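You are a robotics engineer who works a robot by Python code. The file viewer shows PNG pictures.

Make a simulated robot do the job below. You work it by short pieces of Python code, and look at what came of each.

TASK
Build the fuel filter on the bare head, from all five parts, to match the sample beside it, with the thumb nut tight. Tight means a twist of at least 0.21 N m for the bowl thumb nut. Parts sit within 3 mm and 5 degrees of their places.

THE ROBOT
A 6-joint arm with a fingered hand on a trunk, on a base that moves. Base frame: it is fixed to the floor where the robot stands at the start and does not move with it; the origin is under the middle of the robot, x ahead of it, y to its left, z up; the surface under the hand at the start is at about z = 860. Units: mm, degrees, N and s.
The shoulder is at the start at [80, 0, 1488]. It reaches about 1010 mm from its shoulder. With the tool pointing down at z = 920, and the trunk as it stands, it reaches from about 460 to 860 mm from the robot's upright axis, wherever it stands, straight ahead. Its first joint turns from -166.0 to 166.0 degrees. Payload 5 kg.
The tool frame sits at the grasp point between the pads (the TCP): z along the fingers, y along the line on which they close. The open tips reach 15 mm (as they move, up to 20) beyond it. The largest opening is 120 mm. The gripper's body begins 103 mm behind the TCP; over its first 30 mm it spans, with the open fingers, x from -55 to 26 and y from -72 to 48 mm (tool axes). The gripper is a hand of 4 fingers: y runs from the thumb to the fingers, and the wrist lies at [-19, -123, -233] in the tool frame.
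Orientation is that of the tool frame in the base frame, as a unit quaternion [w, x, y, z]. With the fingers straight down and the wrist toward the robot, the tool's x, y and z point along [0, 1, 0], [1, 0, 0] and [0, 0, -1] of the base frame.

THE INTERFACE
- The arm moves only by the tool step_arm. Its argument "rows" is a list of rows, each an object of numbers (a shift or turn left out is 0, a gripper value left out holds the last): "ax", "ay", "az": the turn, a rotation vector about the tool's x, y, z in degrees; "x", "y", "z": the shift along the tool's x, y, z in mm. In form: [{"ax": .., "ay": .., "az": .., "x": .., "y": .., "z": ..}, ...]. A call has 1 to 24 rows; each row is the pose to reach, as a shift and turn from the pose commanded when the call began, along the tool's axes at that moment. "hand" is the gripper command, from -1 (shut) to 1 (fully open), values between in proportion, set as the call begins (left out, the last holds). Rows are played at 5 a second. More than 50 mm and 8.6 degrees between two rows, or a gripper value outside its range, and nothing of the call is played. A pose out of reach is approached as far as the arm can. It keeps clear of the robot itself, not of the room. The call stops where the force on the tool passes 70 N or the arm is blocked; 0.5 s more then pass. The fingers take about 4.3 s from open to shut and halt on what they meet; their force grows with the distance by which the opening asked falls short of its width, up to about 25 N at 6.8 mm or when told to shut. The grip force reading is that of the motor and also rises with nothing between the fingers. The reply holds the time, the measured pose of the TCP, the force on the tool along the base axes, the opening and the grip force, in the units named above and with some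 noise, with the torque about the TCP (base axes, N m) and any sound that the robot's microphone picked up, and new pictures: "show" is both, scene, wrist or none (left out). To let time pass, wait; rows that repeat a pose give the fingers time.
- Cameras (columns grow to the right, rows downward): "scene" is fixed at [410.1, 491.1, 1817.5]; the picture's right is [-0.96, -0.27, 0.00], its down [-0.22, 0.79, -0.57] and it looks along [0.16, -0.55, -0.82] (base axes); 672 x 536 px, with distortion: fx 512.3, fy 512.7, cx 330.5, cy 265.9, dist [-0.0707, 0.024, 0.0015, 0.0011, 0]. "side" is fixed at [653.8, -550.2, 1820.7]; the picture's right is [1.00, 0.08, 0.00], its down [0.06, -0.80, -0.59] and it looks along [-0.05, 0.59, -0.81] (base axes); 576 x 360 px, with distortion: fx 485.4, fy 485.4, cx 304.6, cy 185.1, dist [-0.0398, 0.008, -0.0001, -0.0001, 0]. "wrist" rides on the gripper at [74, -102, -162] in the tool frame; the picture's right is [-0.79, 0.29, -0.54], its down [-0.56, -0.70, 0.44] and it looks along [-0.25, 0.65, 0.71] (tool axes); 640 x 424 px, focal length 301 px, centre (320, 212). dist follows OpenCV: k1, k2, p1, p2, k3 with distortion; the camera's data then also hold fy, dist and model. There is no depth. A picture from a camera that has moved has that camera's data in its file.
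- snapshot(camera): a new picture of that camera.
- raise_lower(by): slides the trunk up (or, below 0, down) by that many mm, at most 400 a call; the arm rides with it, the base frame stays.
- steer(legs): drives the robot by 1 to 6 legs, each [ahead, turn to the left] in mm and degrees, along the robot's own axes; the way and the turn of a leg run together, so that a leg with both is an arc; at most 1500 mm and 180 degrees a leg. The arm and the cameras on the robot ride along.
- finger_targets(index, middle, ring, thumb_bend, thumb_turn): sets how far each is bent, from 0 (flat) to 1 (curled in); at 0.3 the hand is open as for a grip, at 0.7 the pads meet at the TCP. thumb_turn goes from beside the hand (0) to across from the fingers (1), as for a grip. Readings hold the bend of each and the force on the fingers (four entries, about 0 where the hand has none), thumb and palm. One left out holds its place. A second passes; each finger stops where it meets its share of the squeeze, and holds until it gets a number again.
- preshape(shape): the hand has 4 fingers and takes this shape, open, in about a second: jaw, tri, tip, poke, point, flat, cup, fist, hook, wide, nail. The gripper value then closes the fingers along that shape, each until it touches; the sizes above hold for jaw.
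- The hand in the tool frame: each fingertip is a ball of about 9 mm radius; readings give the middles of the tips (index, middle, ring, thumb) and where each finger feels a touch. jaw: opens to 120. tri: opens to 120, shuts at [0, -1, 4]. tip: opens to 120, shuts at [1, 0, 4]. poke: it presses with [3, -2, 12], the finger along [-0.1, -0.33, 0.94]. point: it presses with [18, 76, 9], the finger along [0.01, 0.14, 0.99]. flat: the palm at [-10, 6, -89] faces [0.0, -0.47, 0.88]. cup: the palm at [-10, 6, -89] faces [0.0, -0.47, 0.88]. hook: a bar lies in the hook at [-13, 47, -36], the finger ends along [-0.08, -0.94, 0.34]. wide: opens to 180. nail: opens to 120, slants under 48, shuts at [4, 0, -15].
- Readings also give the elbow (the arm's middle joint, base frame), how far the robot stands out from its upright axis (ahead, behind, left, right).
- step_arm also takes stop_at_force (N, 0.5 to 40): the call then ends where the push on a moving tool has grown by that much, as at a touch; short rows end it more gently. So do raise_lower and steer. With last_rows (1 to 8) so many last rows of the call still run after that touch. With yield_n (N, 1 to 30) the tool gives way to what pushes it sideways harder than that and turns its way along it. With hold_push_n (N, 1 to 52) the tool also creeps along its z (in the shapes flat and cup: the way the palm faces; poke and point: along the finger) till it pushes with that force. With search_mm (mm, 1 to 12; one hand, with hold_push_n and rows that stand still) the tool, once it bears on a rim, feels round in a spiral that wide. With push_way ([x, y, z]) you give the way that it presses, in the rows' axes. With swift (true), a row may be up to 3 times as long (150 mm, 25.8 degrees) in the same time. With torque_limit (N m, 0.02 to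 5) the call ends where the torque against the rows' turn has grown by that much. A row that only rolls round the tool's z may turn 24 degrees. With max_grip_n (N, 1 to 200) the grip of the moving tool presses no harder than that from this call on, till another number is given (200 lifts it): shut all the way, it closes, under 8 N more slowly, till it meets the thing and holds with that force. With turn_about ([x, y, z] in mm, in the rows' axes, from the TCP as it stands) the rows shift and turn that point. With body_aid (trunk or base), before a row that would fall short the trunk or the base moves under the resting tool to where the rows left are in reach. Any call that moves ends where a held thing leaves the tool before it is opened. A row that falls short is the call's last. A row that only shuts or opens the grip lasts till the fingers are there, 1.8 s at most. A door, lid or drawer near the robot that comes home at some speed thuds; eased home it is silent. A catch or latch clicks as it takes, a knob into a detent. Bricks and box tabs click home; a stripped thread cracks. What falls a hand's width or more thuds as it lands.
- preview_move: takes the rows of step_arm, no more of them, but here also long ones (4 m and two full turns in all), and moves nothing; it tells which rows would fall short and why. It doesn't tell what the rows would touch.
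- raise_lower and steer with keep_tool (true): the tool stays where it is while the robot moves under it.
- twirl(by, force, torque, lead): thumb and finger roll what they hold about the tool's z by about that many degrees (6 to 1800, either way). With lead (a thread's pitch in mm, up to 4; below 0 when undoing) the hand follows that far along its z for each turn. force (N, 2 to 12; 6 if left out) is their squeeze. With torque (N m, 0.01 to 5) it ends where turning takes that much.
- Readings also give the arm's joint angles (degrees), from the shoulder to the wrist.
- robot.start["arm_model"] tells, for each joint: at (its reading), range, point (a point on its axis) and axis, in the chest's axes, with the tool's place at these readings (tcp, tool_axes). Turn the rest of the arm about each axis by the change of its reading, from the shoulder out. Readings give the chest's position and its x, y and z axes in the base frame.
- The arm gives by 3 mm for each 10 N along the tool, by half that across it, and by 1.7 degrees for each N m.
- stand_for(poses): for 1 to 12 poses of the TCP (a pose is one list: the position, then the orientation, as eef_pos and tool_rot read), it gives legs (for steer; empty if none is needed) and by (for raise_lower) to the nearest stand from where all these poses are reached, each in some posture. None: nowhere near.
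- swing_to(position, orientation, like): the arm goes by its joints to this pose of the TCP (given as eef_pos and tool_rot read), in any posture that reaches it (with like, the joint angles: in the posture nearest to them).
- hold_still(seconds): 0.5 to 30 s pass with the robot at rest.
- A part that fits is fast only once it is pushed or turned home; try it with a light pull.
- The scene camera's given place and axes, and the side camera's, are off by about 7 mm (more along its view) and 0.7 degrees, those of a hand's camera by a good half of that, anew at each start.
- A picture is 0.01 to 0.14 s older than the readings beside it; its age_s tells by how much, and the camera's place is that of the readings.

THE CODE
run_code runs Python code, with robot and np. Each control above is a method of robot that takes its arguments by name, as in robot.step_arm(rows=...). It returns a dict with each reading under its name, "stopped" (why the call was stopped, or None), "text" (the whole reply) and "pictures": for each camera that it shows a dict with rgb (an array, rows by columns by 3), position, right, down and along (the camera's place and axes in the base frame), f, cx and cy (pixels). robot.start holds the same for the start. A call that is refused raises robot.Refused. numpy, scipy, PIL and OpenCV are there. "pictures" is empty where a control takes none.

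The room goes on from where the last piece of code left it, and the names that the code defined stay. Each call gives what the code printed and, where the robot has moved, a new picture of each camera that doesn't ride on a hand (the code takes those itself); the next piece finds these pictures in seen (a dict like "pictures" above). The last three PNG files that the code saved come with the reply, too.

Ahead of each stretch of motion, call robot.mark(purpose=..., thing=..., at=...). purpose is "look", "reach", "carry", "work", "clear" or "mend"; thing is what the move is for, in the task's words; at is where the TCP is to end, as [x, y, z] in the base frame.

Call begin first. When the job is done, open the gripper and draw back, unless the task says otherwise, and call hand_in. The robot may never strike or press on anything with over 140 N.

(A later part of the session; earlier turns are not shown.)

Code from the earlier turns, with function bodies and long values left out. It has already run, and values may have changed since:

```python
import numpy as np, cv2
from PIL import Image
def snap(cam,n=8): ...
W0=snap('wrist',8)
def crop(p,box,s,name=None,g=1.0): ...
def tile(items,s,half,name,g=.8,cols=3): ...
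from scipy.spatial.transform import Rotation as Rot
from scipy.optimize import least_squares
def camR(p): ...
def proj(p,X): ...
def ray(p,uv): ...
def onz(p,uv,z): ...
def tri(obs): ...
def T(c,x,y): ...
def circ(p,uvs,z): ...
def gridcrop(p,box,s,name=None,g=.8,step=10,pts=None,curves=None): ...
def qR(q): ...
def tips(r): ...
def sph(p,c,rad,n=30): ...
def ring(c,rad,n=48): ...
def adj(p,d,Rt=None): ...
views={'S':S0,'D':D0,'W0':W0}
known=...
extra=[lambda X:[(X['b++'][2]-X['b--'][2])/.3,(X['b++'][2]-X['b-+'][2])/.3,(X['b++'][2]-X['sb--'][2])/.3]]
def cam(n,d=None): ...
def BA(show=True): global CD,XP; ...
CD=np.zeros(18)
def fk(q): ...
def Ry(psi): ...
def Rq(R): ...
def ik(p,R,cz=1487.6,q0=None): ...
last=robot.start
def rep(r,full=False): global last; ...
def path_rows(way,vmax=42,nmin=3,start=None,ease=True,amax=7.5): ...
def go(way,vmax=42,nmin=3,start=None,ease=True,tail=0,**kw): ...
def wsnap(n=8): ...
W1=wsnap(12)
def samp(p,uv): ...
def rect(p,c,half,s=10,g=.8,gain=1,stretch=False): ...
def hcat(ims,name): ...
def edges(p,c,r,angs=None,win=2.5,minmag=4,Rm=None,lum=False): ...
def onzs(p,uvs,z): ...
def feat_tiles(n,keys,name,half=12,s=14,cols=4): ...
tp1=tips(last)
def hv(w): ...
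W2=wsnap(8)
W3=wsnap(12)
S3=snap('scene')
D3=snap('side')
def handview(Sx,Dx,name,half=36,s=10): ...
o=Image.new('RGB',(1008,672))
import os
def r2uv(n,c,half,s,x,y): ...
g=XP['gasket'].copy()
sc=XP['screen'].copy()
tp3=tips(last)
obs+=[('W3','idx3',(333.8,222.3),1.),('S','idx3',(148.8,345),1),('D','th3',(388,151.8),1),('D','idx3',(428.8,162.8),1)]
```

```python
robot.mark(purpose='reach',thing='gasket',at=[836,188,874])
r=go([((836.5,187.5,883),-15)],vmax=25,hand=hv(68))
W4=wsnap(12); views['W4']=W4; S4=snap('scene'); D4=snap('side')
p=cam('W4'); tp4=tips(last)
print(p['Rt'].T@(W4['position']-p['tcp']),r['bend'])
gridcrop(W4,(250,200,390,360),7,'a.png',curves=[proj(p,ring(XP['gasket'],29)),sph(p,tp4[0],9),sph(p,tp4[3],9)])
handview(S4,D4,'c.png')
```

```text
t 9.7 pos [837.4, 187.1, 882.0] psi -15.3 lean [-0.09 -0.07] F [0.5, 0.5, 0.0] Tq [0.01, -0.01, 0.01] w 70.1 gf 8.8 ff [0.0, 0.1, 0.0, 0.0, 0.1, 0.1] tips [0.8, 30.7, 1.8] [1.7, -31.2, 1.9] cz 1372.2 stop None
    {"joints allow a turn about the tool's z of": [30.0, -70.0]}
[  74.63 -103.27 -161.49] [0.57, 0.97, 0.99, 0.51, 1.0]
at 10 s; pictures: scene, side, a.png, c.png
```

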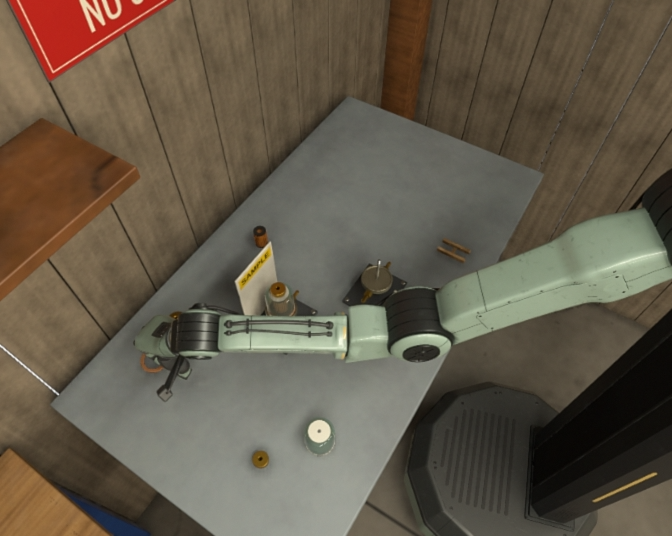

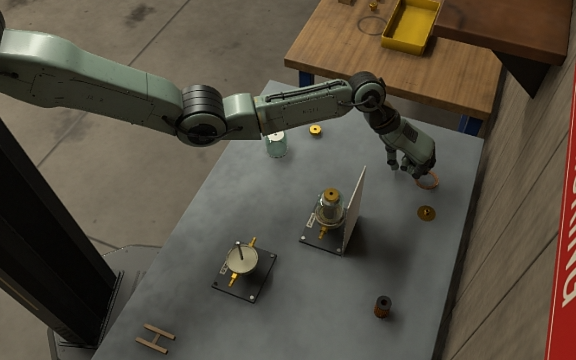

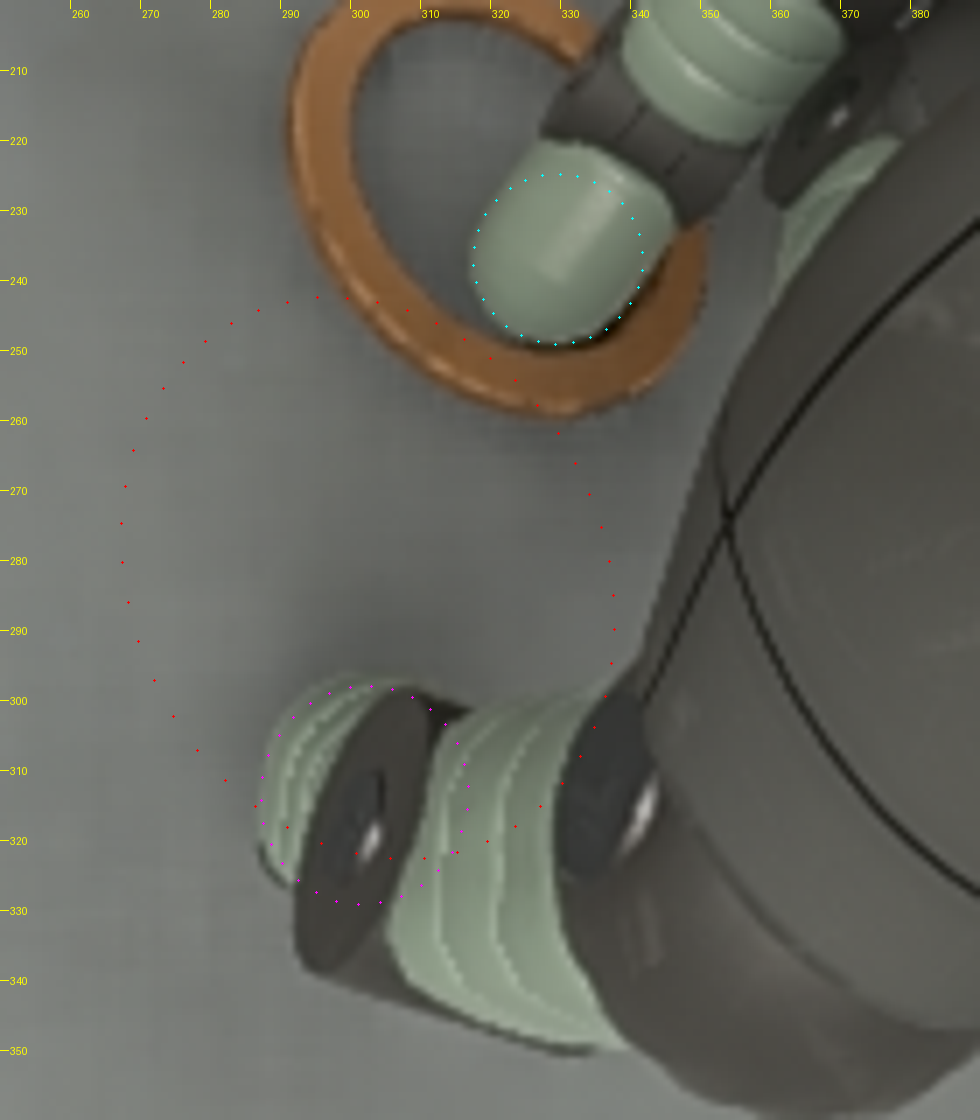

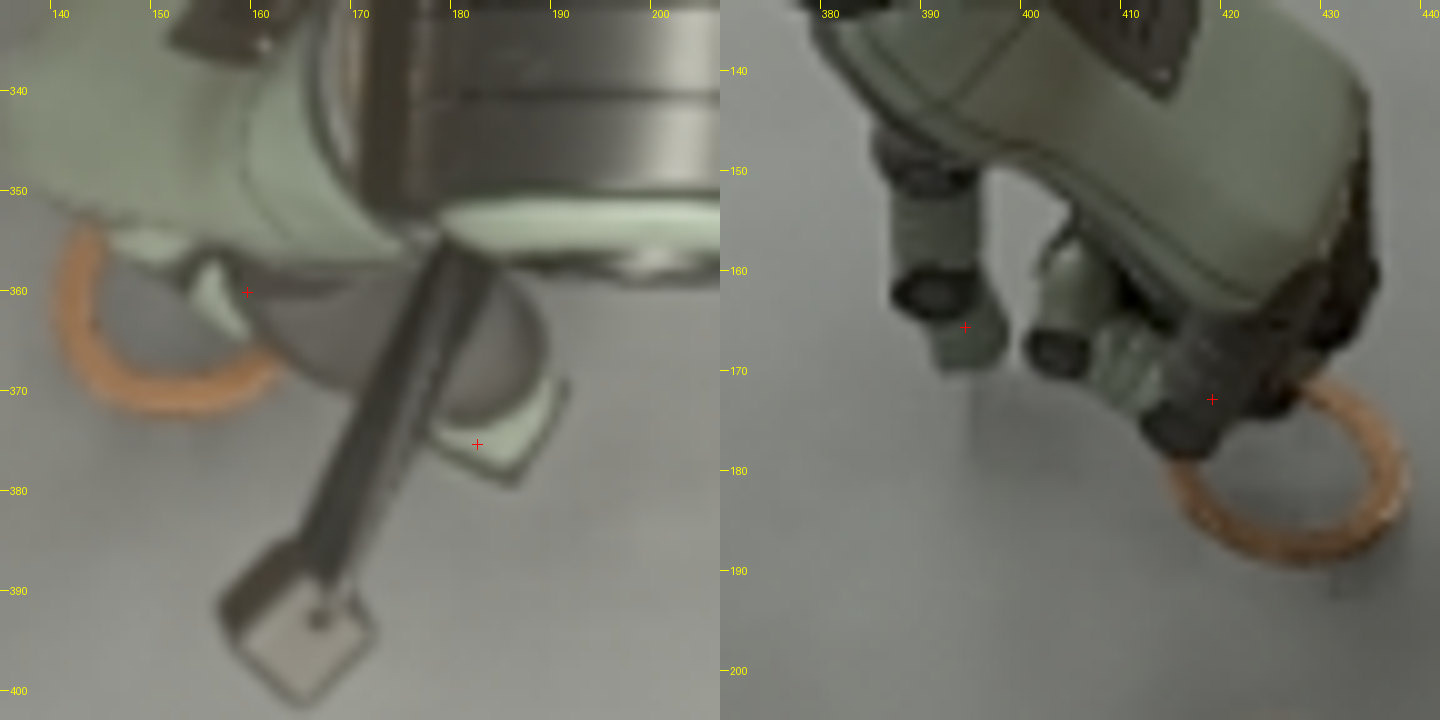

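```python
print(last['text'])
W4b=wsnap(8); S4b=snap('scene'); D4b=snap('side')
print(np.abs(W4b['avg']-W4['avg']).mean(),np.abs(S4b['avg']-S4['avg']).max(),np.abs(D4b['avg']-D4['avg']).max())
def orange(p,box,th=35):
    a=p['avg']; m=(a[...,0]-a[...,2]>th)&(a[...,0]-a[...,1]>th*.55); M=np.zeros_like(m); M[box[1]:box[3],box[0]:box[2]]=True
    v,u=np.nonzero(m&M); return np.c_[u,v]+.5
def rays(p,uvs):
    K=np.array([[p['f'],0,p['cx']],[0,p.get('fy',p['f']),p['cy']],[0,0,1.]]); d=np.array(p.get('dist',np.zeros(5)),float)
    xy=cv2.undistortPoints(np.array(uvs,float).reshape(-1,1,2),K,d).reshape(-1,2); v=np.c_[xy,np.ones(len(xy))]@camR(p)
    return np.array(p['position'],float),v/np.linalg.norm(v,axis=1)[:,None]
def fitring(sets,c0,rad,flat=False):
    rs=[rays(p,uv)+(w,) for p,uv,w in sets]
    def f(x):
        n=np.array([x[3],x[4],1.]); out=[]
        for o,v,w in rs:
            X=o+v*(((x[:3]-o)@n)/(v@n))[:,None]; out.append(w*(np.linalg.norm(X-x[:3],axis=1)-rad))
        if flat: out.append(x[3:]*1e5)
        return np.concatenate(out)
    s=least_squares(f,[*c0,0,0]); return s.x[:3],np.degrees(np.arctan(s.x[3:])),np.sqrt((s.fun**2).mean())
sets=[(cam(W4b),orange(W4b,(250,150,400,300)),1),(cam(S4b),orange(S4b,(130,345,175,385)),1.5),(cam(D4b),orange(D4b,(405,160,445,195),25),1.5)]
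print(fitring(sets,[890,175,865],25.5))
gridcrop(W4b,(0,0,640,424),2,'a.png',step=50)
gridcrop(W4b,(270,170,380,280),10,'b.png',.6)
```

```text
time_s: 9.7
eef_pos: [837.4, 187.1, 882.0]
tool_rot: [0.0, 0.795, 0.607, -0.001]
force: [0.5, 0.5, 0.0]
torque: [0.01, -0.01, 0.01]
grip_width: 70.1
gripper_force: 8.8
shape: nail
bend: [0.57, 0.97, 0.99, 0.51, 1.0]
finger forces: [0.0, 0.1, 0.0, 0.0, 0.1, 0.1]
fingertips: [[0.8, 30.7, 1.8], [-11.1, -5.4, -64.4], [-33.6, -8.4, -71.5], [1.7, -31.2, 1.9]]
joint angles: [-17.6, 46.6, 0.0, 48.7, -21.3, -64.7, 36.8]
elbow: [387.7, 97.0, 1123.3]
joints allow a turn about the tool's z of: [30.0, -70.0]
trunk travel left (down, up): [-652.0, 188.0]
robot x, y, heading: [0.4, 1.7, -0.2]
stands out: [903.0, 296.0, 338.0, 338.0]
chest position: [0.5, 0.6, 1372.2]
chest axes: [[1.0, 0.0, -0.0001], [0.0, 1.0, -0.0001], [0.0001, 0.0001, 1.0]]
1.2785482 1.875 1.875
(array([887.51, 175.39, 862.24]), array([-1.89,  1.51]), np.float64(2.581198221837638))
at 10 s; pictures: a.png, b.png
```

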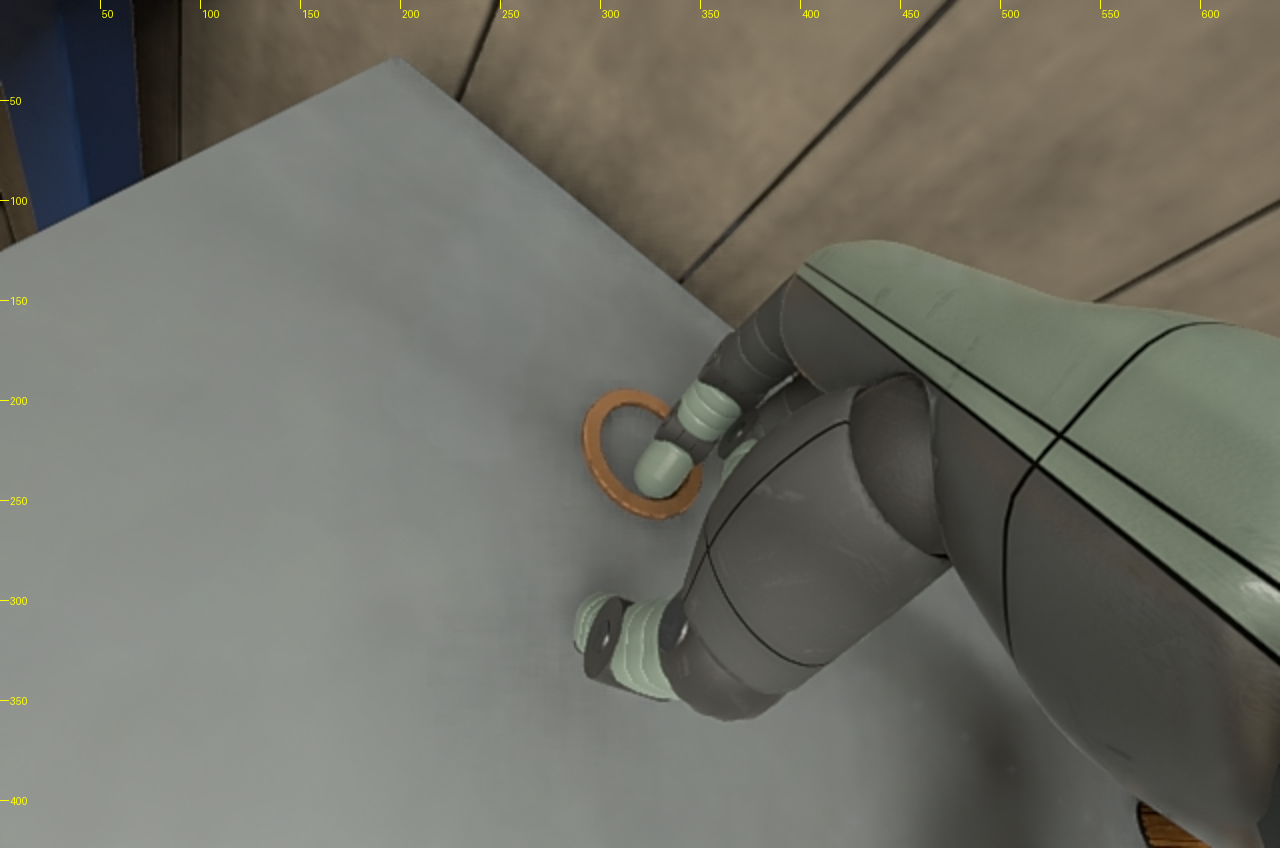

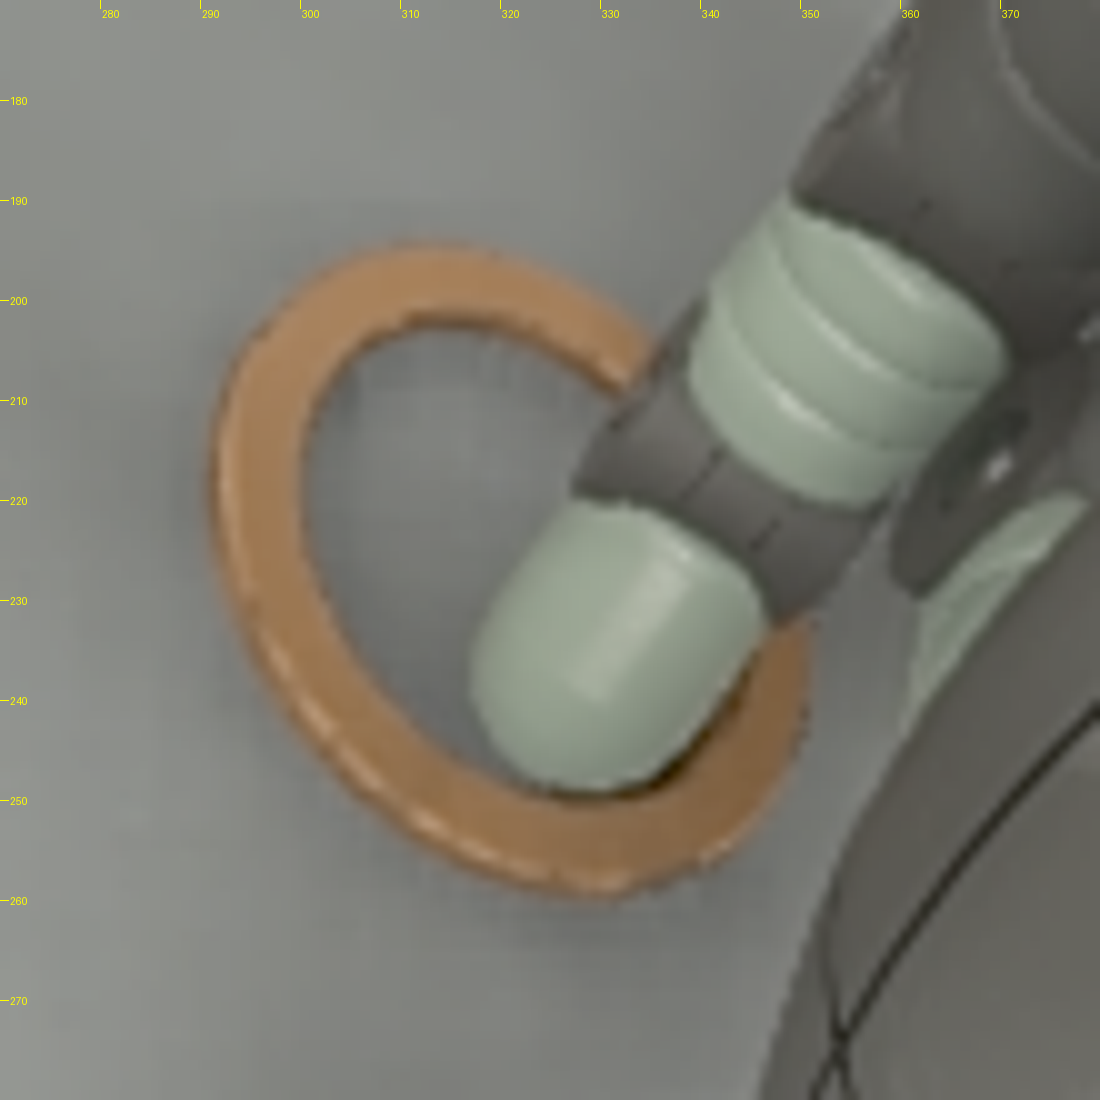

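```python
obs+=[('W4','tc++',(198.7,28.4),.7)]
known['idx4']=(tp4[0],np.ones(3)*.7); obs+=[('W4','idx4',(329.3,236.8),.7)]
robot.mark(purpose='mend',thing='gasket',at=[887,175,900])
r=go([((845,185.5,905),-14),((887.5,175.4,928),-8)],vmax=20)
r=rep(robot.raise_lower(by=-80,keep_tool=True))
r=go([((887.5,175.4,900),-8)],vmax=7,hand=hv(47))
W5=wsnap(12); views['W5']=W5; S5=snap('scene'); D5=snap('side')
p=cam('W5'); tp5=tips(last)
print(p['Rt'].T@(W5['position']-p['tcp']),r['bend'],r['fingertips'])
gridcrop(W5,(240,200,400,350),7,'a.png',.65,curves=[proj(p,ring([887.5,175.4,863],29)),sph(p,tp5[0],9),sph(p,tp5[3],9)])
handview(S5,D5,'c.png')
```

```text
t 11.3 pos [887.1, 174.8, 926.5] psi -8.0 lean [-0.24  0.1 ] F [-0.9, 0.9, 0.1] Tq [0.02, -0.04, 0.0] w 70.7 gf 10.1 ff [0.0, 0.1, 0.1, 0.0, 0.0, 0.0] tips [0.8, 31.0, 3.6] [0.1, -33.6, 1.7] cz 1372.2 stop None
    {"joints allow a turn about the tool's z of": [10.0, -40.0]}
t 13.0 pos [887.5, 175.1, 926.8] psi -8.0 lean [-0.08  0.09] F [-0.1, 1.0, -0.5] Tq [0.0, 0.0, 0.04] w 70.7 gf 10.0 ff [0.0, 0.0, 0.0, 0.1, 0.0, 0.0] tips [0.8, 31.0, 3.6] [0.1, -33.6, 1.7] cz 1295.8 stop None
t 14.5 pos [886.6, 176.3, 900.3] psi -8.0 lean [-0.24  0.1 ] F [0.0, 0.6, 0.0] Tq [0.01, -0.01, -0.01] w 47.4 gf 0.2 ff [0.0, 0.0, 0.0, 0.0, 0.1, 0.1] tips [2.2, 32.0, -14.9] [1.9, -34.7, -16.0] cz 1295.8 stop None
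    {"joints allow a turn about the tool's z of": [20.0, -50.0]}
[  74.21 -100.92 -162.58] [0.64, 0.93, 0.95, 0.43, 1.0] [[2.2, 32.0, -14.9], [-11.3, -4.1, -54.7], [-33.5, -8.1, -64.3], [1.9, -34.7, -16.0]]
at 15 s; pictures: scene, side, a.png, c.png
```

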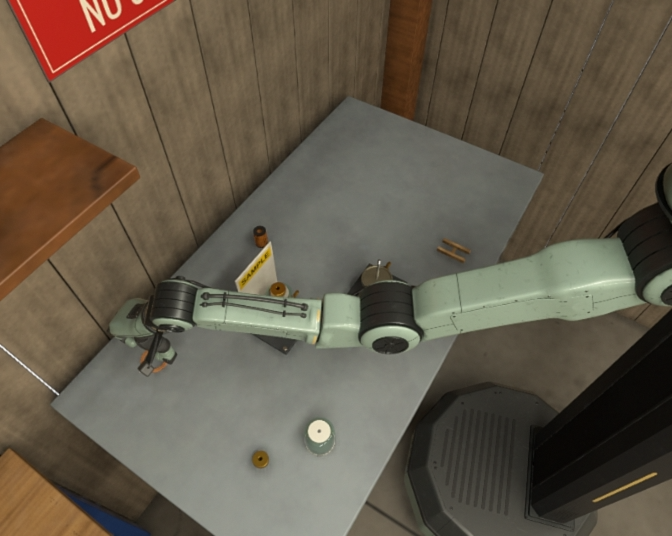

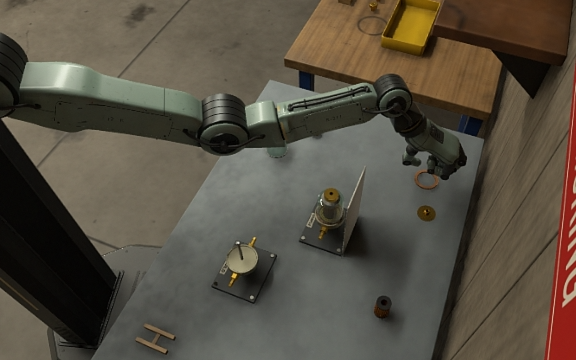

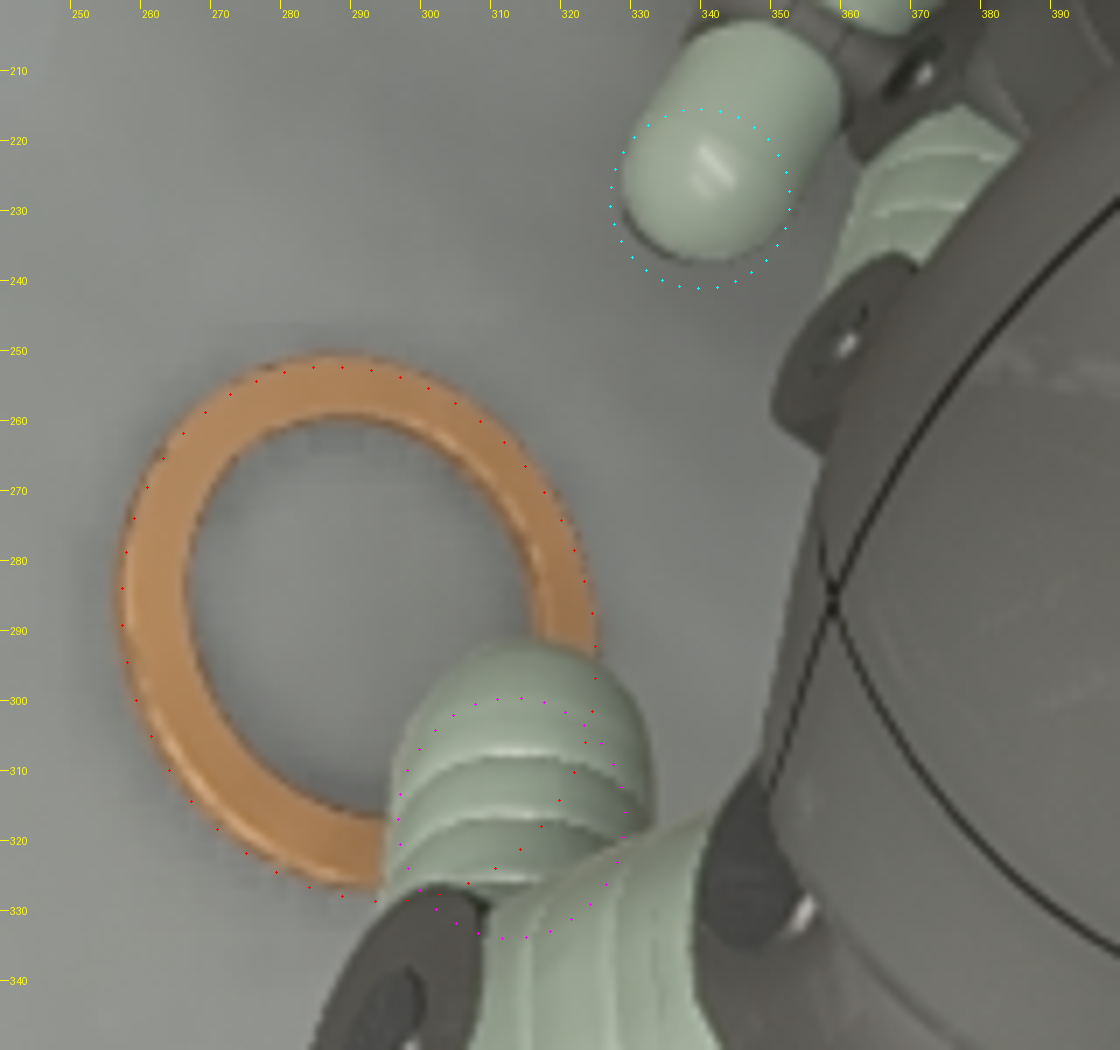

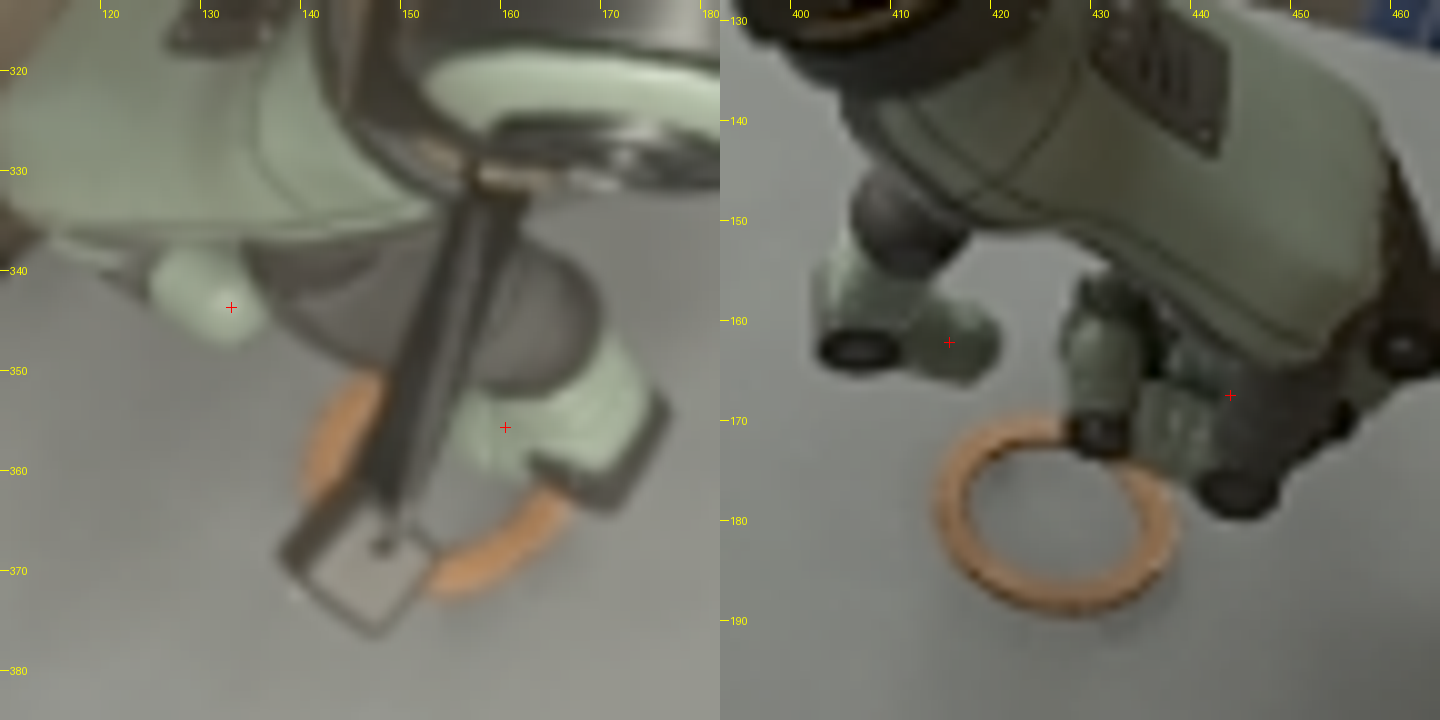

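```python
def look(n,box=(250,190,400,350),extra_curves=(),s=7,g=.65):
    global Wn,Sn,Dn
    Wn=wsnap(12); views[n]=Wn; Sn=snap('scene'); Dn=snap('side'); Wn['S']=Sn; Wn['D']=Dn
    p=cam(n); tp=tips(last)
    print('cam in tool',p['Rt'].T@(Wn['position']-p['tcp']),'bend',last['bend'],last['fingertips'])
    gridcrop(Wn,box,s,'a.png',g,curves=[proj(p,c) for c in extra_curves],pts=proj(p,tp[[0,3]]))
    handview(Sn,Dn,'c.png')
print(fitring([(cam(W5),orange(W5,(250,230,400,340)),1)],[888,175,862],25.4,flat=True))
r=go([((887.5,175.4,890),-8)],vmax=7,hand=hv(55))
look('W6',extra_curves=[ring([888,175.4,863],29)])
```

```text
(array([886.53, 177.62, 867.13]), array([ 0., -0.]), np.float64(2.3085373480937643))
t 15.6 pos [888.5, 175.3, 890.7] psi -8.0 lean [ 0.4  -0.11] F [0.8, -0.4, -0.3] Tq [-0.02, 0.0, -0.06] w 54.8 gf 0.0 ff [0.0, 0.0, 0.0, 0.0, 0.1, 0.0] tips [0.8, 37.1, -9.0] [0.7, -36.5, -10.5] cz 1295.8 stop None
    {"joints allow a turn about the tool's z of": [20.0, -40.0]}
cam in tool [  72.11 -103.76 -162.01] bend [0.57, 0.93, 0.95, 0.42, 1.0] [[0.8, 37.1, -9.0], [-11.3, -4.1, -54.7], [-33.5, -8.1, -64.3], [0.7, -36.5, -10.5]]
at 16 s; pictures: scene, side, a.png, c.png
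```

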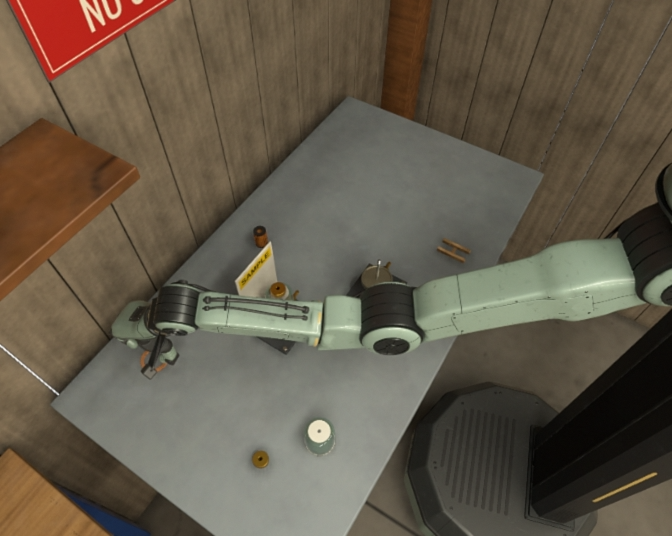

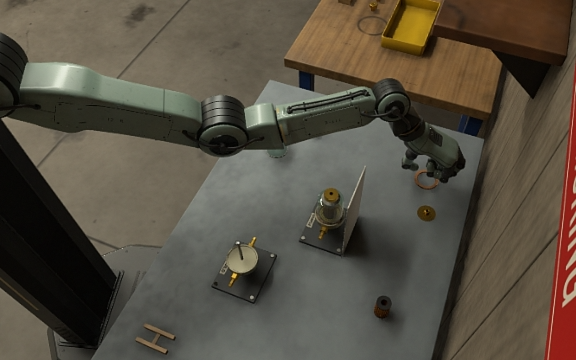

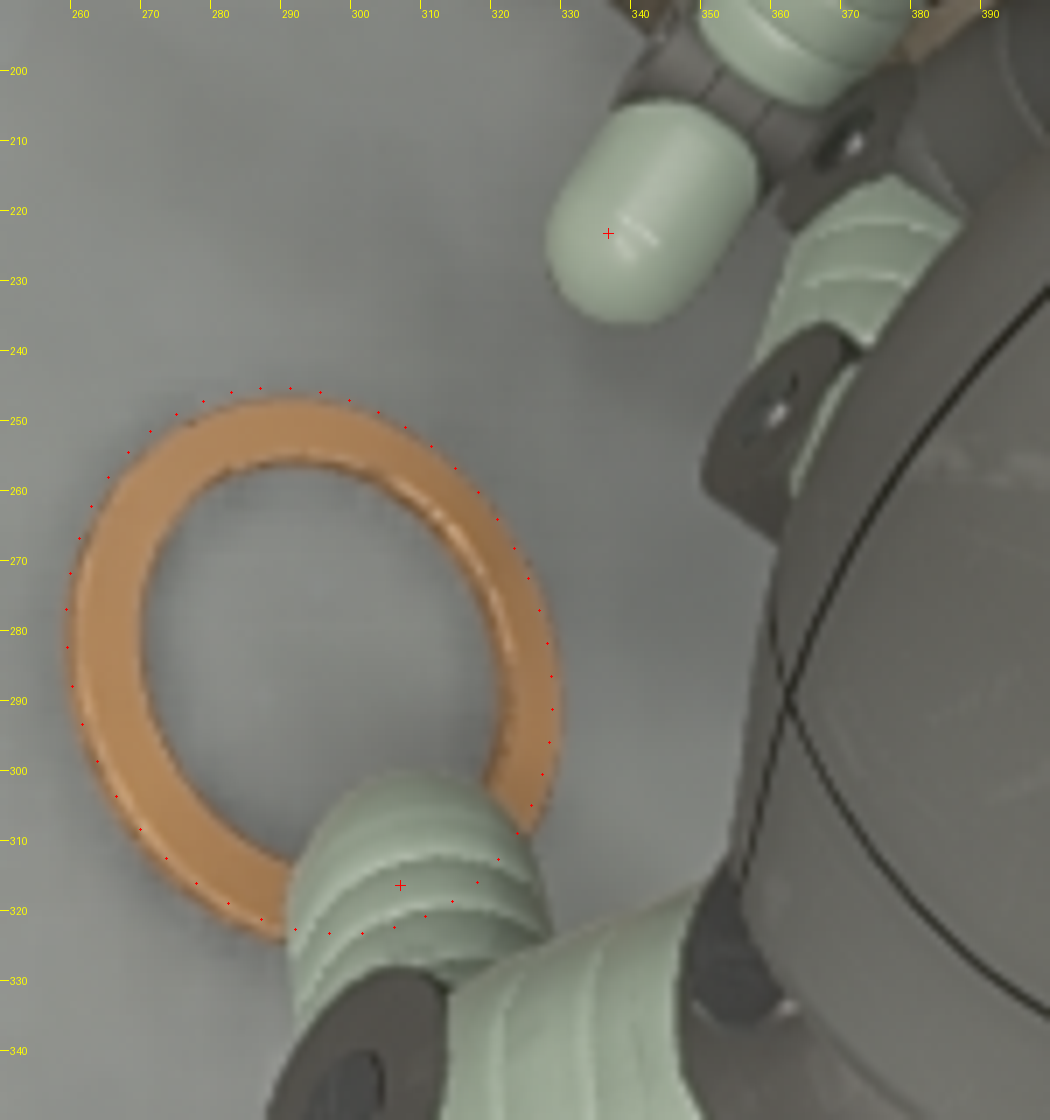

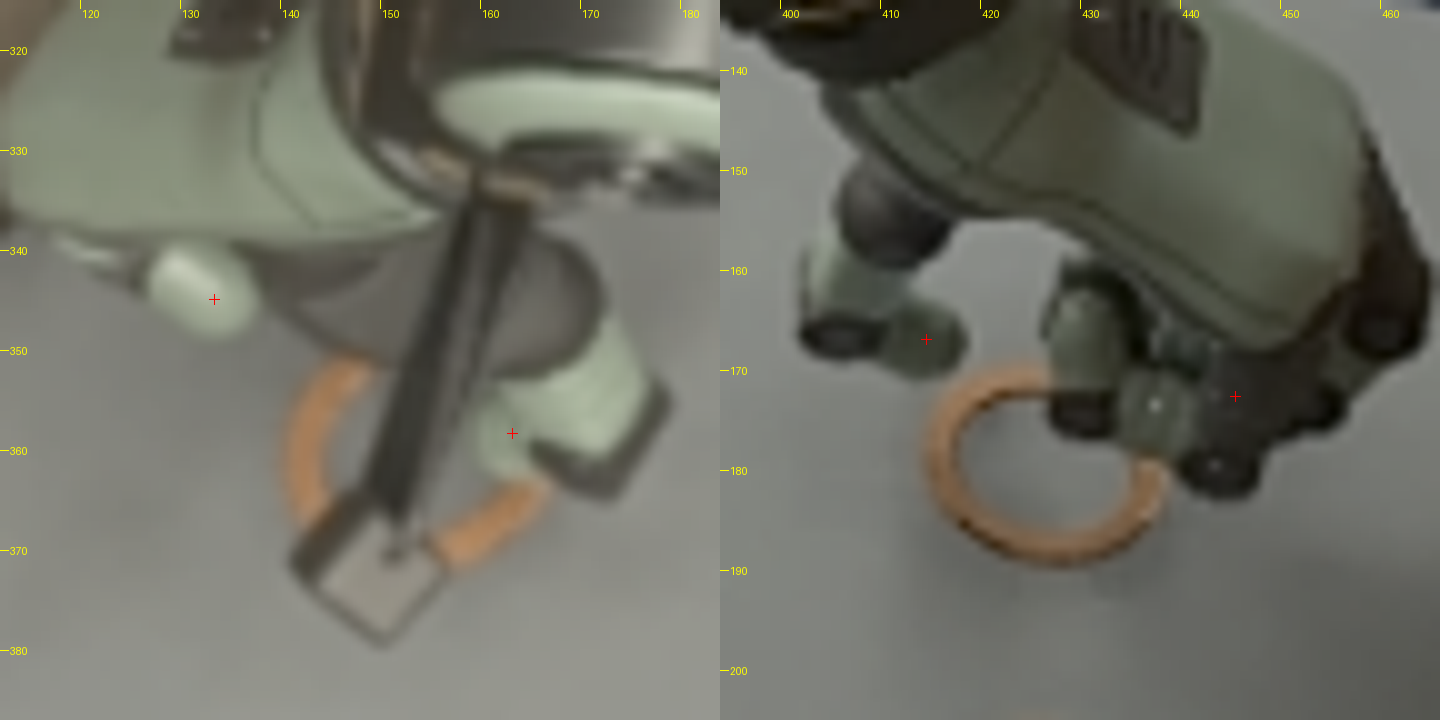

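```python
WN=[n for n in views if n[0]=='W']
ct=np.mean([views[n]['Rt'].T@(views[n]['position']-views[n]['tcp']) for n in WN],0)
Mt=np.mean([camR(views[n])@views[n]['Rt'] for n in WN],0); U,_,Vt=np.linalg.svd(Mt); Mt=U@Vt
print(ct,Mt.ravel()); ct=(ct+np.array([74,-102,-162.]))/2
W0['r']=robot.start
def toolpose(p):
    R=Rot.from_matrix([p['Rt'],camR(p).T@Mt]).mean().as_matrix()
    return .6*p['tcp']+.4*(p['position']-R@ct),R
VD={}
def tcam(d=None):
    d=CD if d is None else d
    return adj({'position':ct,'right':Mt[0],'down':Mt[1],'along':Mt[2],'f':301.4,'cx':320.,'cy':212.},d[12:18])
def posecam(p,t,R,d=None):
    c=tcam(d); q=dict(p); q['position']=t+R@c['position']; q['right'],q['down'],q['along']=camR(c)@R.T; q['T']=(t,R); return q
def cam(n,d=None,vd=None):
    d=CD if d is None else d; vd=VD if vd is None else vd
    p=views[n] if isinstance(n,str) else n
    if 'Rt' in p:
        if 'tp' not in p: p['tp']=toolpose(p)
        t,R=p['tp']; e=vd.get(n,np.zeros(6)) if isinstance(n,str) else np.zeros(6)
        return posecam(p,t+e[:3],Rot.from_rotvec(np.radians(e[3:])).as_matrix()@R,d)
    return adj(p,d[0:6]) if p['rgb'].shape[1]==672 else adj(p,d[6:12])
tipobs=[('W0',0,(332,199.5),2),('W0',3,(279.5,387),3),('W1',0,(335,216.3),1.5),('W3',0,(333.8,222.3),1.5),('W4',0,(329.3,236.8),1.5),('W5',0,(341.1,224.9),1.5),('W6',0,(340,224.4),1.5),('W5',3,(314.7,309),2.5),('W6',3,(309.3,317.5),2.5),('W4',3,(301.8,312),2.5)]
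obs=[o for o in obs if not(o[0][0]=='W' and o[1][:2] in('id','th'))]
def BA(show=True):
    global CD,XP,VD
    names=sorted({o[1] for o in obs}); wv=sorted({o[0] for o in obs if o[0][0]=='W'}); x0=[]
    for k in names:
        ob=[(cam(o[0]),o[2]) for o in obs if o[1]==k]
        x0.append(XP[k] if k in XP else tri(ob)[0] if len(ob)>1 else known[k][0])
    sig=np.array([4,4,8,.45,.45,.45]*2+[2.5,2.5,2.5,.3,.3,.3]); n0=18+3*len(names)
    vs=sorted({o[0] for o in obs}); grp={v:[o for o in obs if o[0]==v] for v in vs}; oo=[o for v in vs for o in grp[v]]
    def f(x):
        d=x[:18]; X=dict(zip(names,x[18:n0].reshape(-1,3))); vd=dict(zip(wv,x[n0:].reshape(-1,6)))
        r=[((proj(cam(v,d,vd),[X[o[1]] for o in grp[v]])-[o[2] for o in grp[v]])/np.array([o[3] for o in grp[v]])[:,None]).ravel() for v in vs]
        r+=[((proj(tcam(d),[views[o[0]]['r']['fingertips'][o[1]] for o in tipobs])-[o[2] for o in tipobs])/np.array([o[3] for o in tipobs])[:,None]).ravel()]
        r+=[(X[k]-m)/s for k,(m,s) in known.items() if k in X]+[np.array(e(X)) for e in extra]+[d/sig]+[v/np.array([.55,.55,.55,.13,.13,.13]) for v in vd.values()]
        return np.concatenate(r)
    s=least_squares(f,np.r_[CD,np.ravel(x0),np.ravel([VD.get(v,np.zeros(6)) for v in wv])],loss='soft_l1',f_scale=2,max_nfev=12)
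    CD=s.x[:18]; XP.update(zip(names,s.x[18:n0].reshape(-1,3))); VD=dict(zip(wv,s.x[n0:].reshape(-1,6)))
    sd=np.sqrt(np.diag(np.linalg.pinv(s.jac.T@s.jac)))
    print(CD.reshape(3,6),'sd',sd[12:18])
    for i,k in enumerate(names):
        if (show is True and k[:2] not in('id','th')) or (show is not True and k in show): print(k,XP[k],sd[18+3*i:21+3*i])
    r=s.fun[:2*len(oo)].reshape(-1,2)
    print('rms',np.sqrt((r**2).mean()),[(o[0],o[1],np.round(e*o[3],1)) for o,e in zip(oo,r) if np.abs(e).max()>2])
def ringuv(p,box,c0,th=35):
    uv=orange(p,box,th); Q=onzs(p,uv,c0[2])[:,:2]
    s=least_squares(lambda a:np.linalg.norm(Q-a[:2],axis=1)-a[2],[c0[0],c0[1],25.5]); print(s.x); return tuple(proj(p,[s.x[0],s.x[1],c0[2]])[0])
for n in ['W4','W5','W6']: obs.append((n,'gasket2',ringuv(cam(n),(240,170,400,345),[888,175,862.3]),.3))
XP['gasket2']=np.array([888,175,862.3]); extra.append(lambda X:[(X['gasket2'][2]-X['gasket'][2])/.2])
BA()
print({k:v for k,v in VD.items()})
for n in ['W5','W6']:
    t,R=cam(n)['T']; print(n,'tool',t,'gasket in tool',R.T@(XP['gasket2']-t))
for o in tipobs:
    ft=views[o[0]]['r']['fingertips'][o[1]]; print(o[:2],ft,onz(tcam(),o[2],ft[2]))
```

```text
[  73.48 -102.29 -161.9 ] [-0.79  0.29 -0.54 -0.56 -0.7   0.44 -0.25  0.65  0.71]
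[888.18 175.    25.84]
[887.85 175.61  25.71]
[887.65 175.36  25.73]
[[ 0.32  8.82 14.11  0.02 -0.28 -0.  ]
 [ 1.66  0.68 -1.74 -0.55  0.2   0.47]
 [-0.94 -2.04 -0.6  -0.01  0.16  0.33]] sd [0.71 0.91 1.04 0.17 0.11 0.11]
b++ [537.74 -67.09 871.44] [0.95 0.99 1.52]
b-+ [457.68 -43.06 871.52] [1.13 1.28 1.54]
b-- [ 427.91 -142.26  871.43] [1.23 1.32 1.54]
bowltop [509.8  239.44 919.28] [1.05 1.19 2.01]
eltop [ 774.68 -170.22  907.39] [0.97 0.88 1.12]
gasket [834.71 188.06 863.05] [0.79 0.77 1.14]
gasket2 [886.34 176.01 863.06] [0.84 0.8  1.16]
hubtop [880.63  77.49 872.13] [0.99 0.97 1.45]
nuttop [603.15 304.95 876.12] [1.1  1.16 2.11]
samplenut [656.12  19.59 998.36] [0.83 0.75 1.34]
sb-- [600.59 -17.19 871.43] [0.95 0.93 1.53]
screen [881.06  77.39 860.97] [0.91 0.9  1.15]
signL [ 721.03   56.77 1050.45] [0.93 0.81 1.23]
signR [ 689.55  -47.81 1049.94] [0.92 0.86 1.34]
studbase [ 482.71 -105.38  919.88] [1.08 1.2  1.77]
tc++ [1045.37  322.86  860.36] [1.49 0.93 1.15]
tc+- [ 715.25 -771.23  860.3 ] [2.21 3.08 1.21]
rms 0.48036234639644576 []
{'W0': array([ 0.01,  0.08, -0.05,  0.05,  0.  ,  0.01]), 'W1': array([ 0.02, -0.17,  0.29, -0.04, -0.05, -0.01]), 'W2': array([-0.42,  0.07, -0.02, -0.03,  0.08, -0.05]), 'W3': array([ 0.12, -0.41, -0.18,  0.04, -0.01, -0.02]), 'W4': array([-0.1 ,  0.09,  0.1 ,  0.02, -0.03,  0.02]), 'W5': array([-0.01, -0.04,  0.02, -0.  ,  0.  ,  0.  ]), 'W6': array([ 0.18,  0.14,  0.02,  0.  , -0.  , -0.  ])}
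W5 tool [887.11 176.4  900.56] gasket in tool [-0.53 -0.54 37.5 ]
W6 tool [888.03 174.86 890.81] gasket in tool [ 0.95 -2.06 27.73]
('W0', 0) [8.6, 68.0, 3.7] [ 8.15 66.78  3.7 ]
('W0', 3) [-0.4, -68.9, 2.5] [ -1.18 -71.58   2.5 ]
('W1', 0) [0.2, 53.7, 3.9] [ 0.58 53.45  3.9 ]
('W3', 0) [-0.3, 48.4, 4.7] [-0.5  48.14  4.7 ]
('W4', 0) [0.8, 30.7, 1.8] [ 0.35 30.96  1.8 ]
('W5', 0) [2.2, 32.0, -14.9] [  2.14  32.24 -14.9 ]
('W6', 0) [0.8, 37.1, -9.0] [ 0.29 37.47 -9.  ]
('W5', 3) [1.9, -34.7, -16.0] [  2.17 -32.94 -16.  ]
('W6', 3) [0.7, -36.5, -10.5] [  1.11 -36.37 -10.5 ]
('W4', 3) [1.7, -31.2, 1.9] [  1.21 -30.21   1.9 ]
at 16 s; pictures: none, as the robot has not moved
```

```python
def rel(rows,**kw):
    rows=[dict(zip(['x','y','z','ax','ay','az'],map(float,q))) for q in rows]
    return rep(robot.step_arm(rows=rows,**kw))
robot.mark(purpose='reach',thing='gasket',at=[886,176,861])
rows=[(.1,-1.2,4),(.2,-2.4,9)]+[(.2,-2.4,z) for z in (14,19,23,25,26.5,27.7,28.7,29.7,30.7,31.7,32.7,33.7)]
r=rel(rows,hand=hv(58.2),stop_at_force=2.5)
look('W7',extra_curves=[ring(XP['gasket2'],29.2)])
print(r['text'])
```

```text
t 18.0 pos [887.2, 175.8, 865.2] psi -8.0 lean [ 0.4  -0.11] F [0.0, 0.0, -0.3] Tq [0.04, 0.04, -0.03] w 58.3 gf 0.2 ff [0.0, 0.0, 0.1, 0.0, 0.7, 0.0] tips [1.2, 38.1, -6.0] [0.6, -38.9, -8.1] cz 1295.8 stop stopped in row 9: the force on the tool changed by as much as was asked; the commanded pose now lies on the row's line, as far along as the tool got
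    {'touch': [None, None, None, [-4.1, -37.5, 5.6]], "joints allow a turn about the tool's z of": [20.0, -40.0], 'stopped in row 9': "the force on the tool changed by as much as was asked; the commanded pose now lies on the row's line, as far along as the tool got"}
cam in tool [  74.29 -103.37 -160.71] bend [0.55, 0.93, 0.95, 0.42, 1.0] [[1.2, 38.1, -6.0], [-11.3, -4.1, -54.7], [-33.5, -8.1, -64.3], [0.6, -38.9, -8.1]]
time_s: 18.0
eef_pos: [887.2, 175.8, 865.2]
tool_rot: [0.003, 0.755, 0.656, 0.002]
force: [0.0, 0.0, -0.3]
torque: [0.04, 0.04, -0.03]
grip_width: 58.3
gripper_force: 0.2
shape: nail
bend: [0.55, 0.93, 0.95, 0.42, 1.0]
finger forces: [0.0, 0.0, 0.1, 0.0, 0.7, 0.0]
fingertips: [[1.2, 38.1, -6.0], [-11.3, -4.1, -54.7], [-33.5, -8.1, -64.3], [0.6, -38.9, -8.1]]
touch: [-, -, -, [-4.1, -37.5, 5.6]]
joint angles: [-14.4, 56.3, 0.0, 39.4, -15.4, -61.2, 25.6]
elbow: [429.7, 88.4, 1099.8]
joints allow a turn about the tool's z of: [20.0, -40.0]
trunk travel left (down, up): [-575.0, 265.0]
robot x, y, heading: [0.4, 1.7, -0.2]
stands out: [964.0, 296.0, 338.0, 338.0]
chest position: [-0.6, -0.3, 1295.8]
chest axes: [[1.0, 0.0, 0.0001], [0.0, 1.0, 0.0], [-0.0001, 0.0, 1.0]]
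stopped in row 9: the force on the tool changed by as much as was asked; the commanded pose now lies on the row's line, as far along as the tool got
at 18 s; pictures: scene, side, a.png, c.png
```

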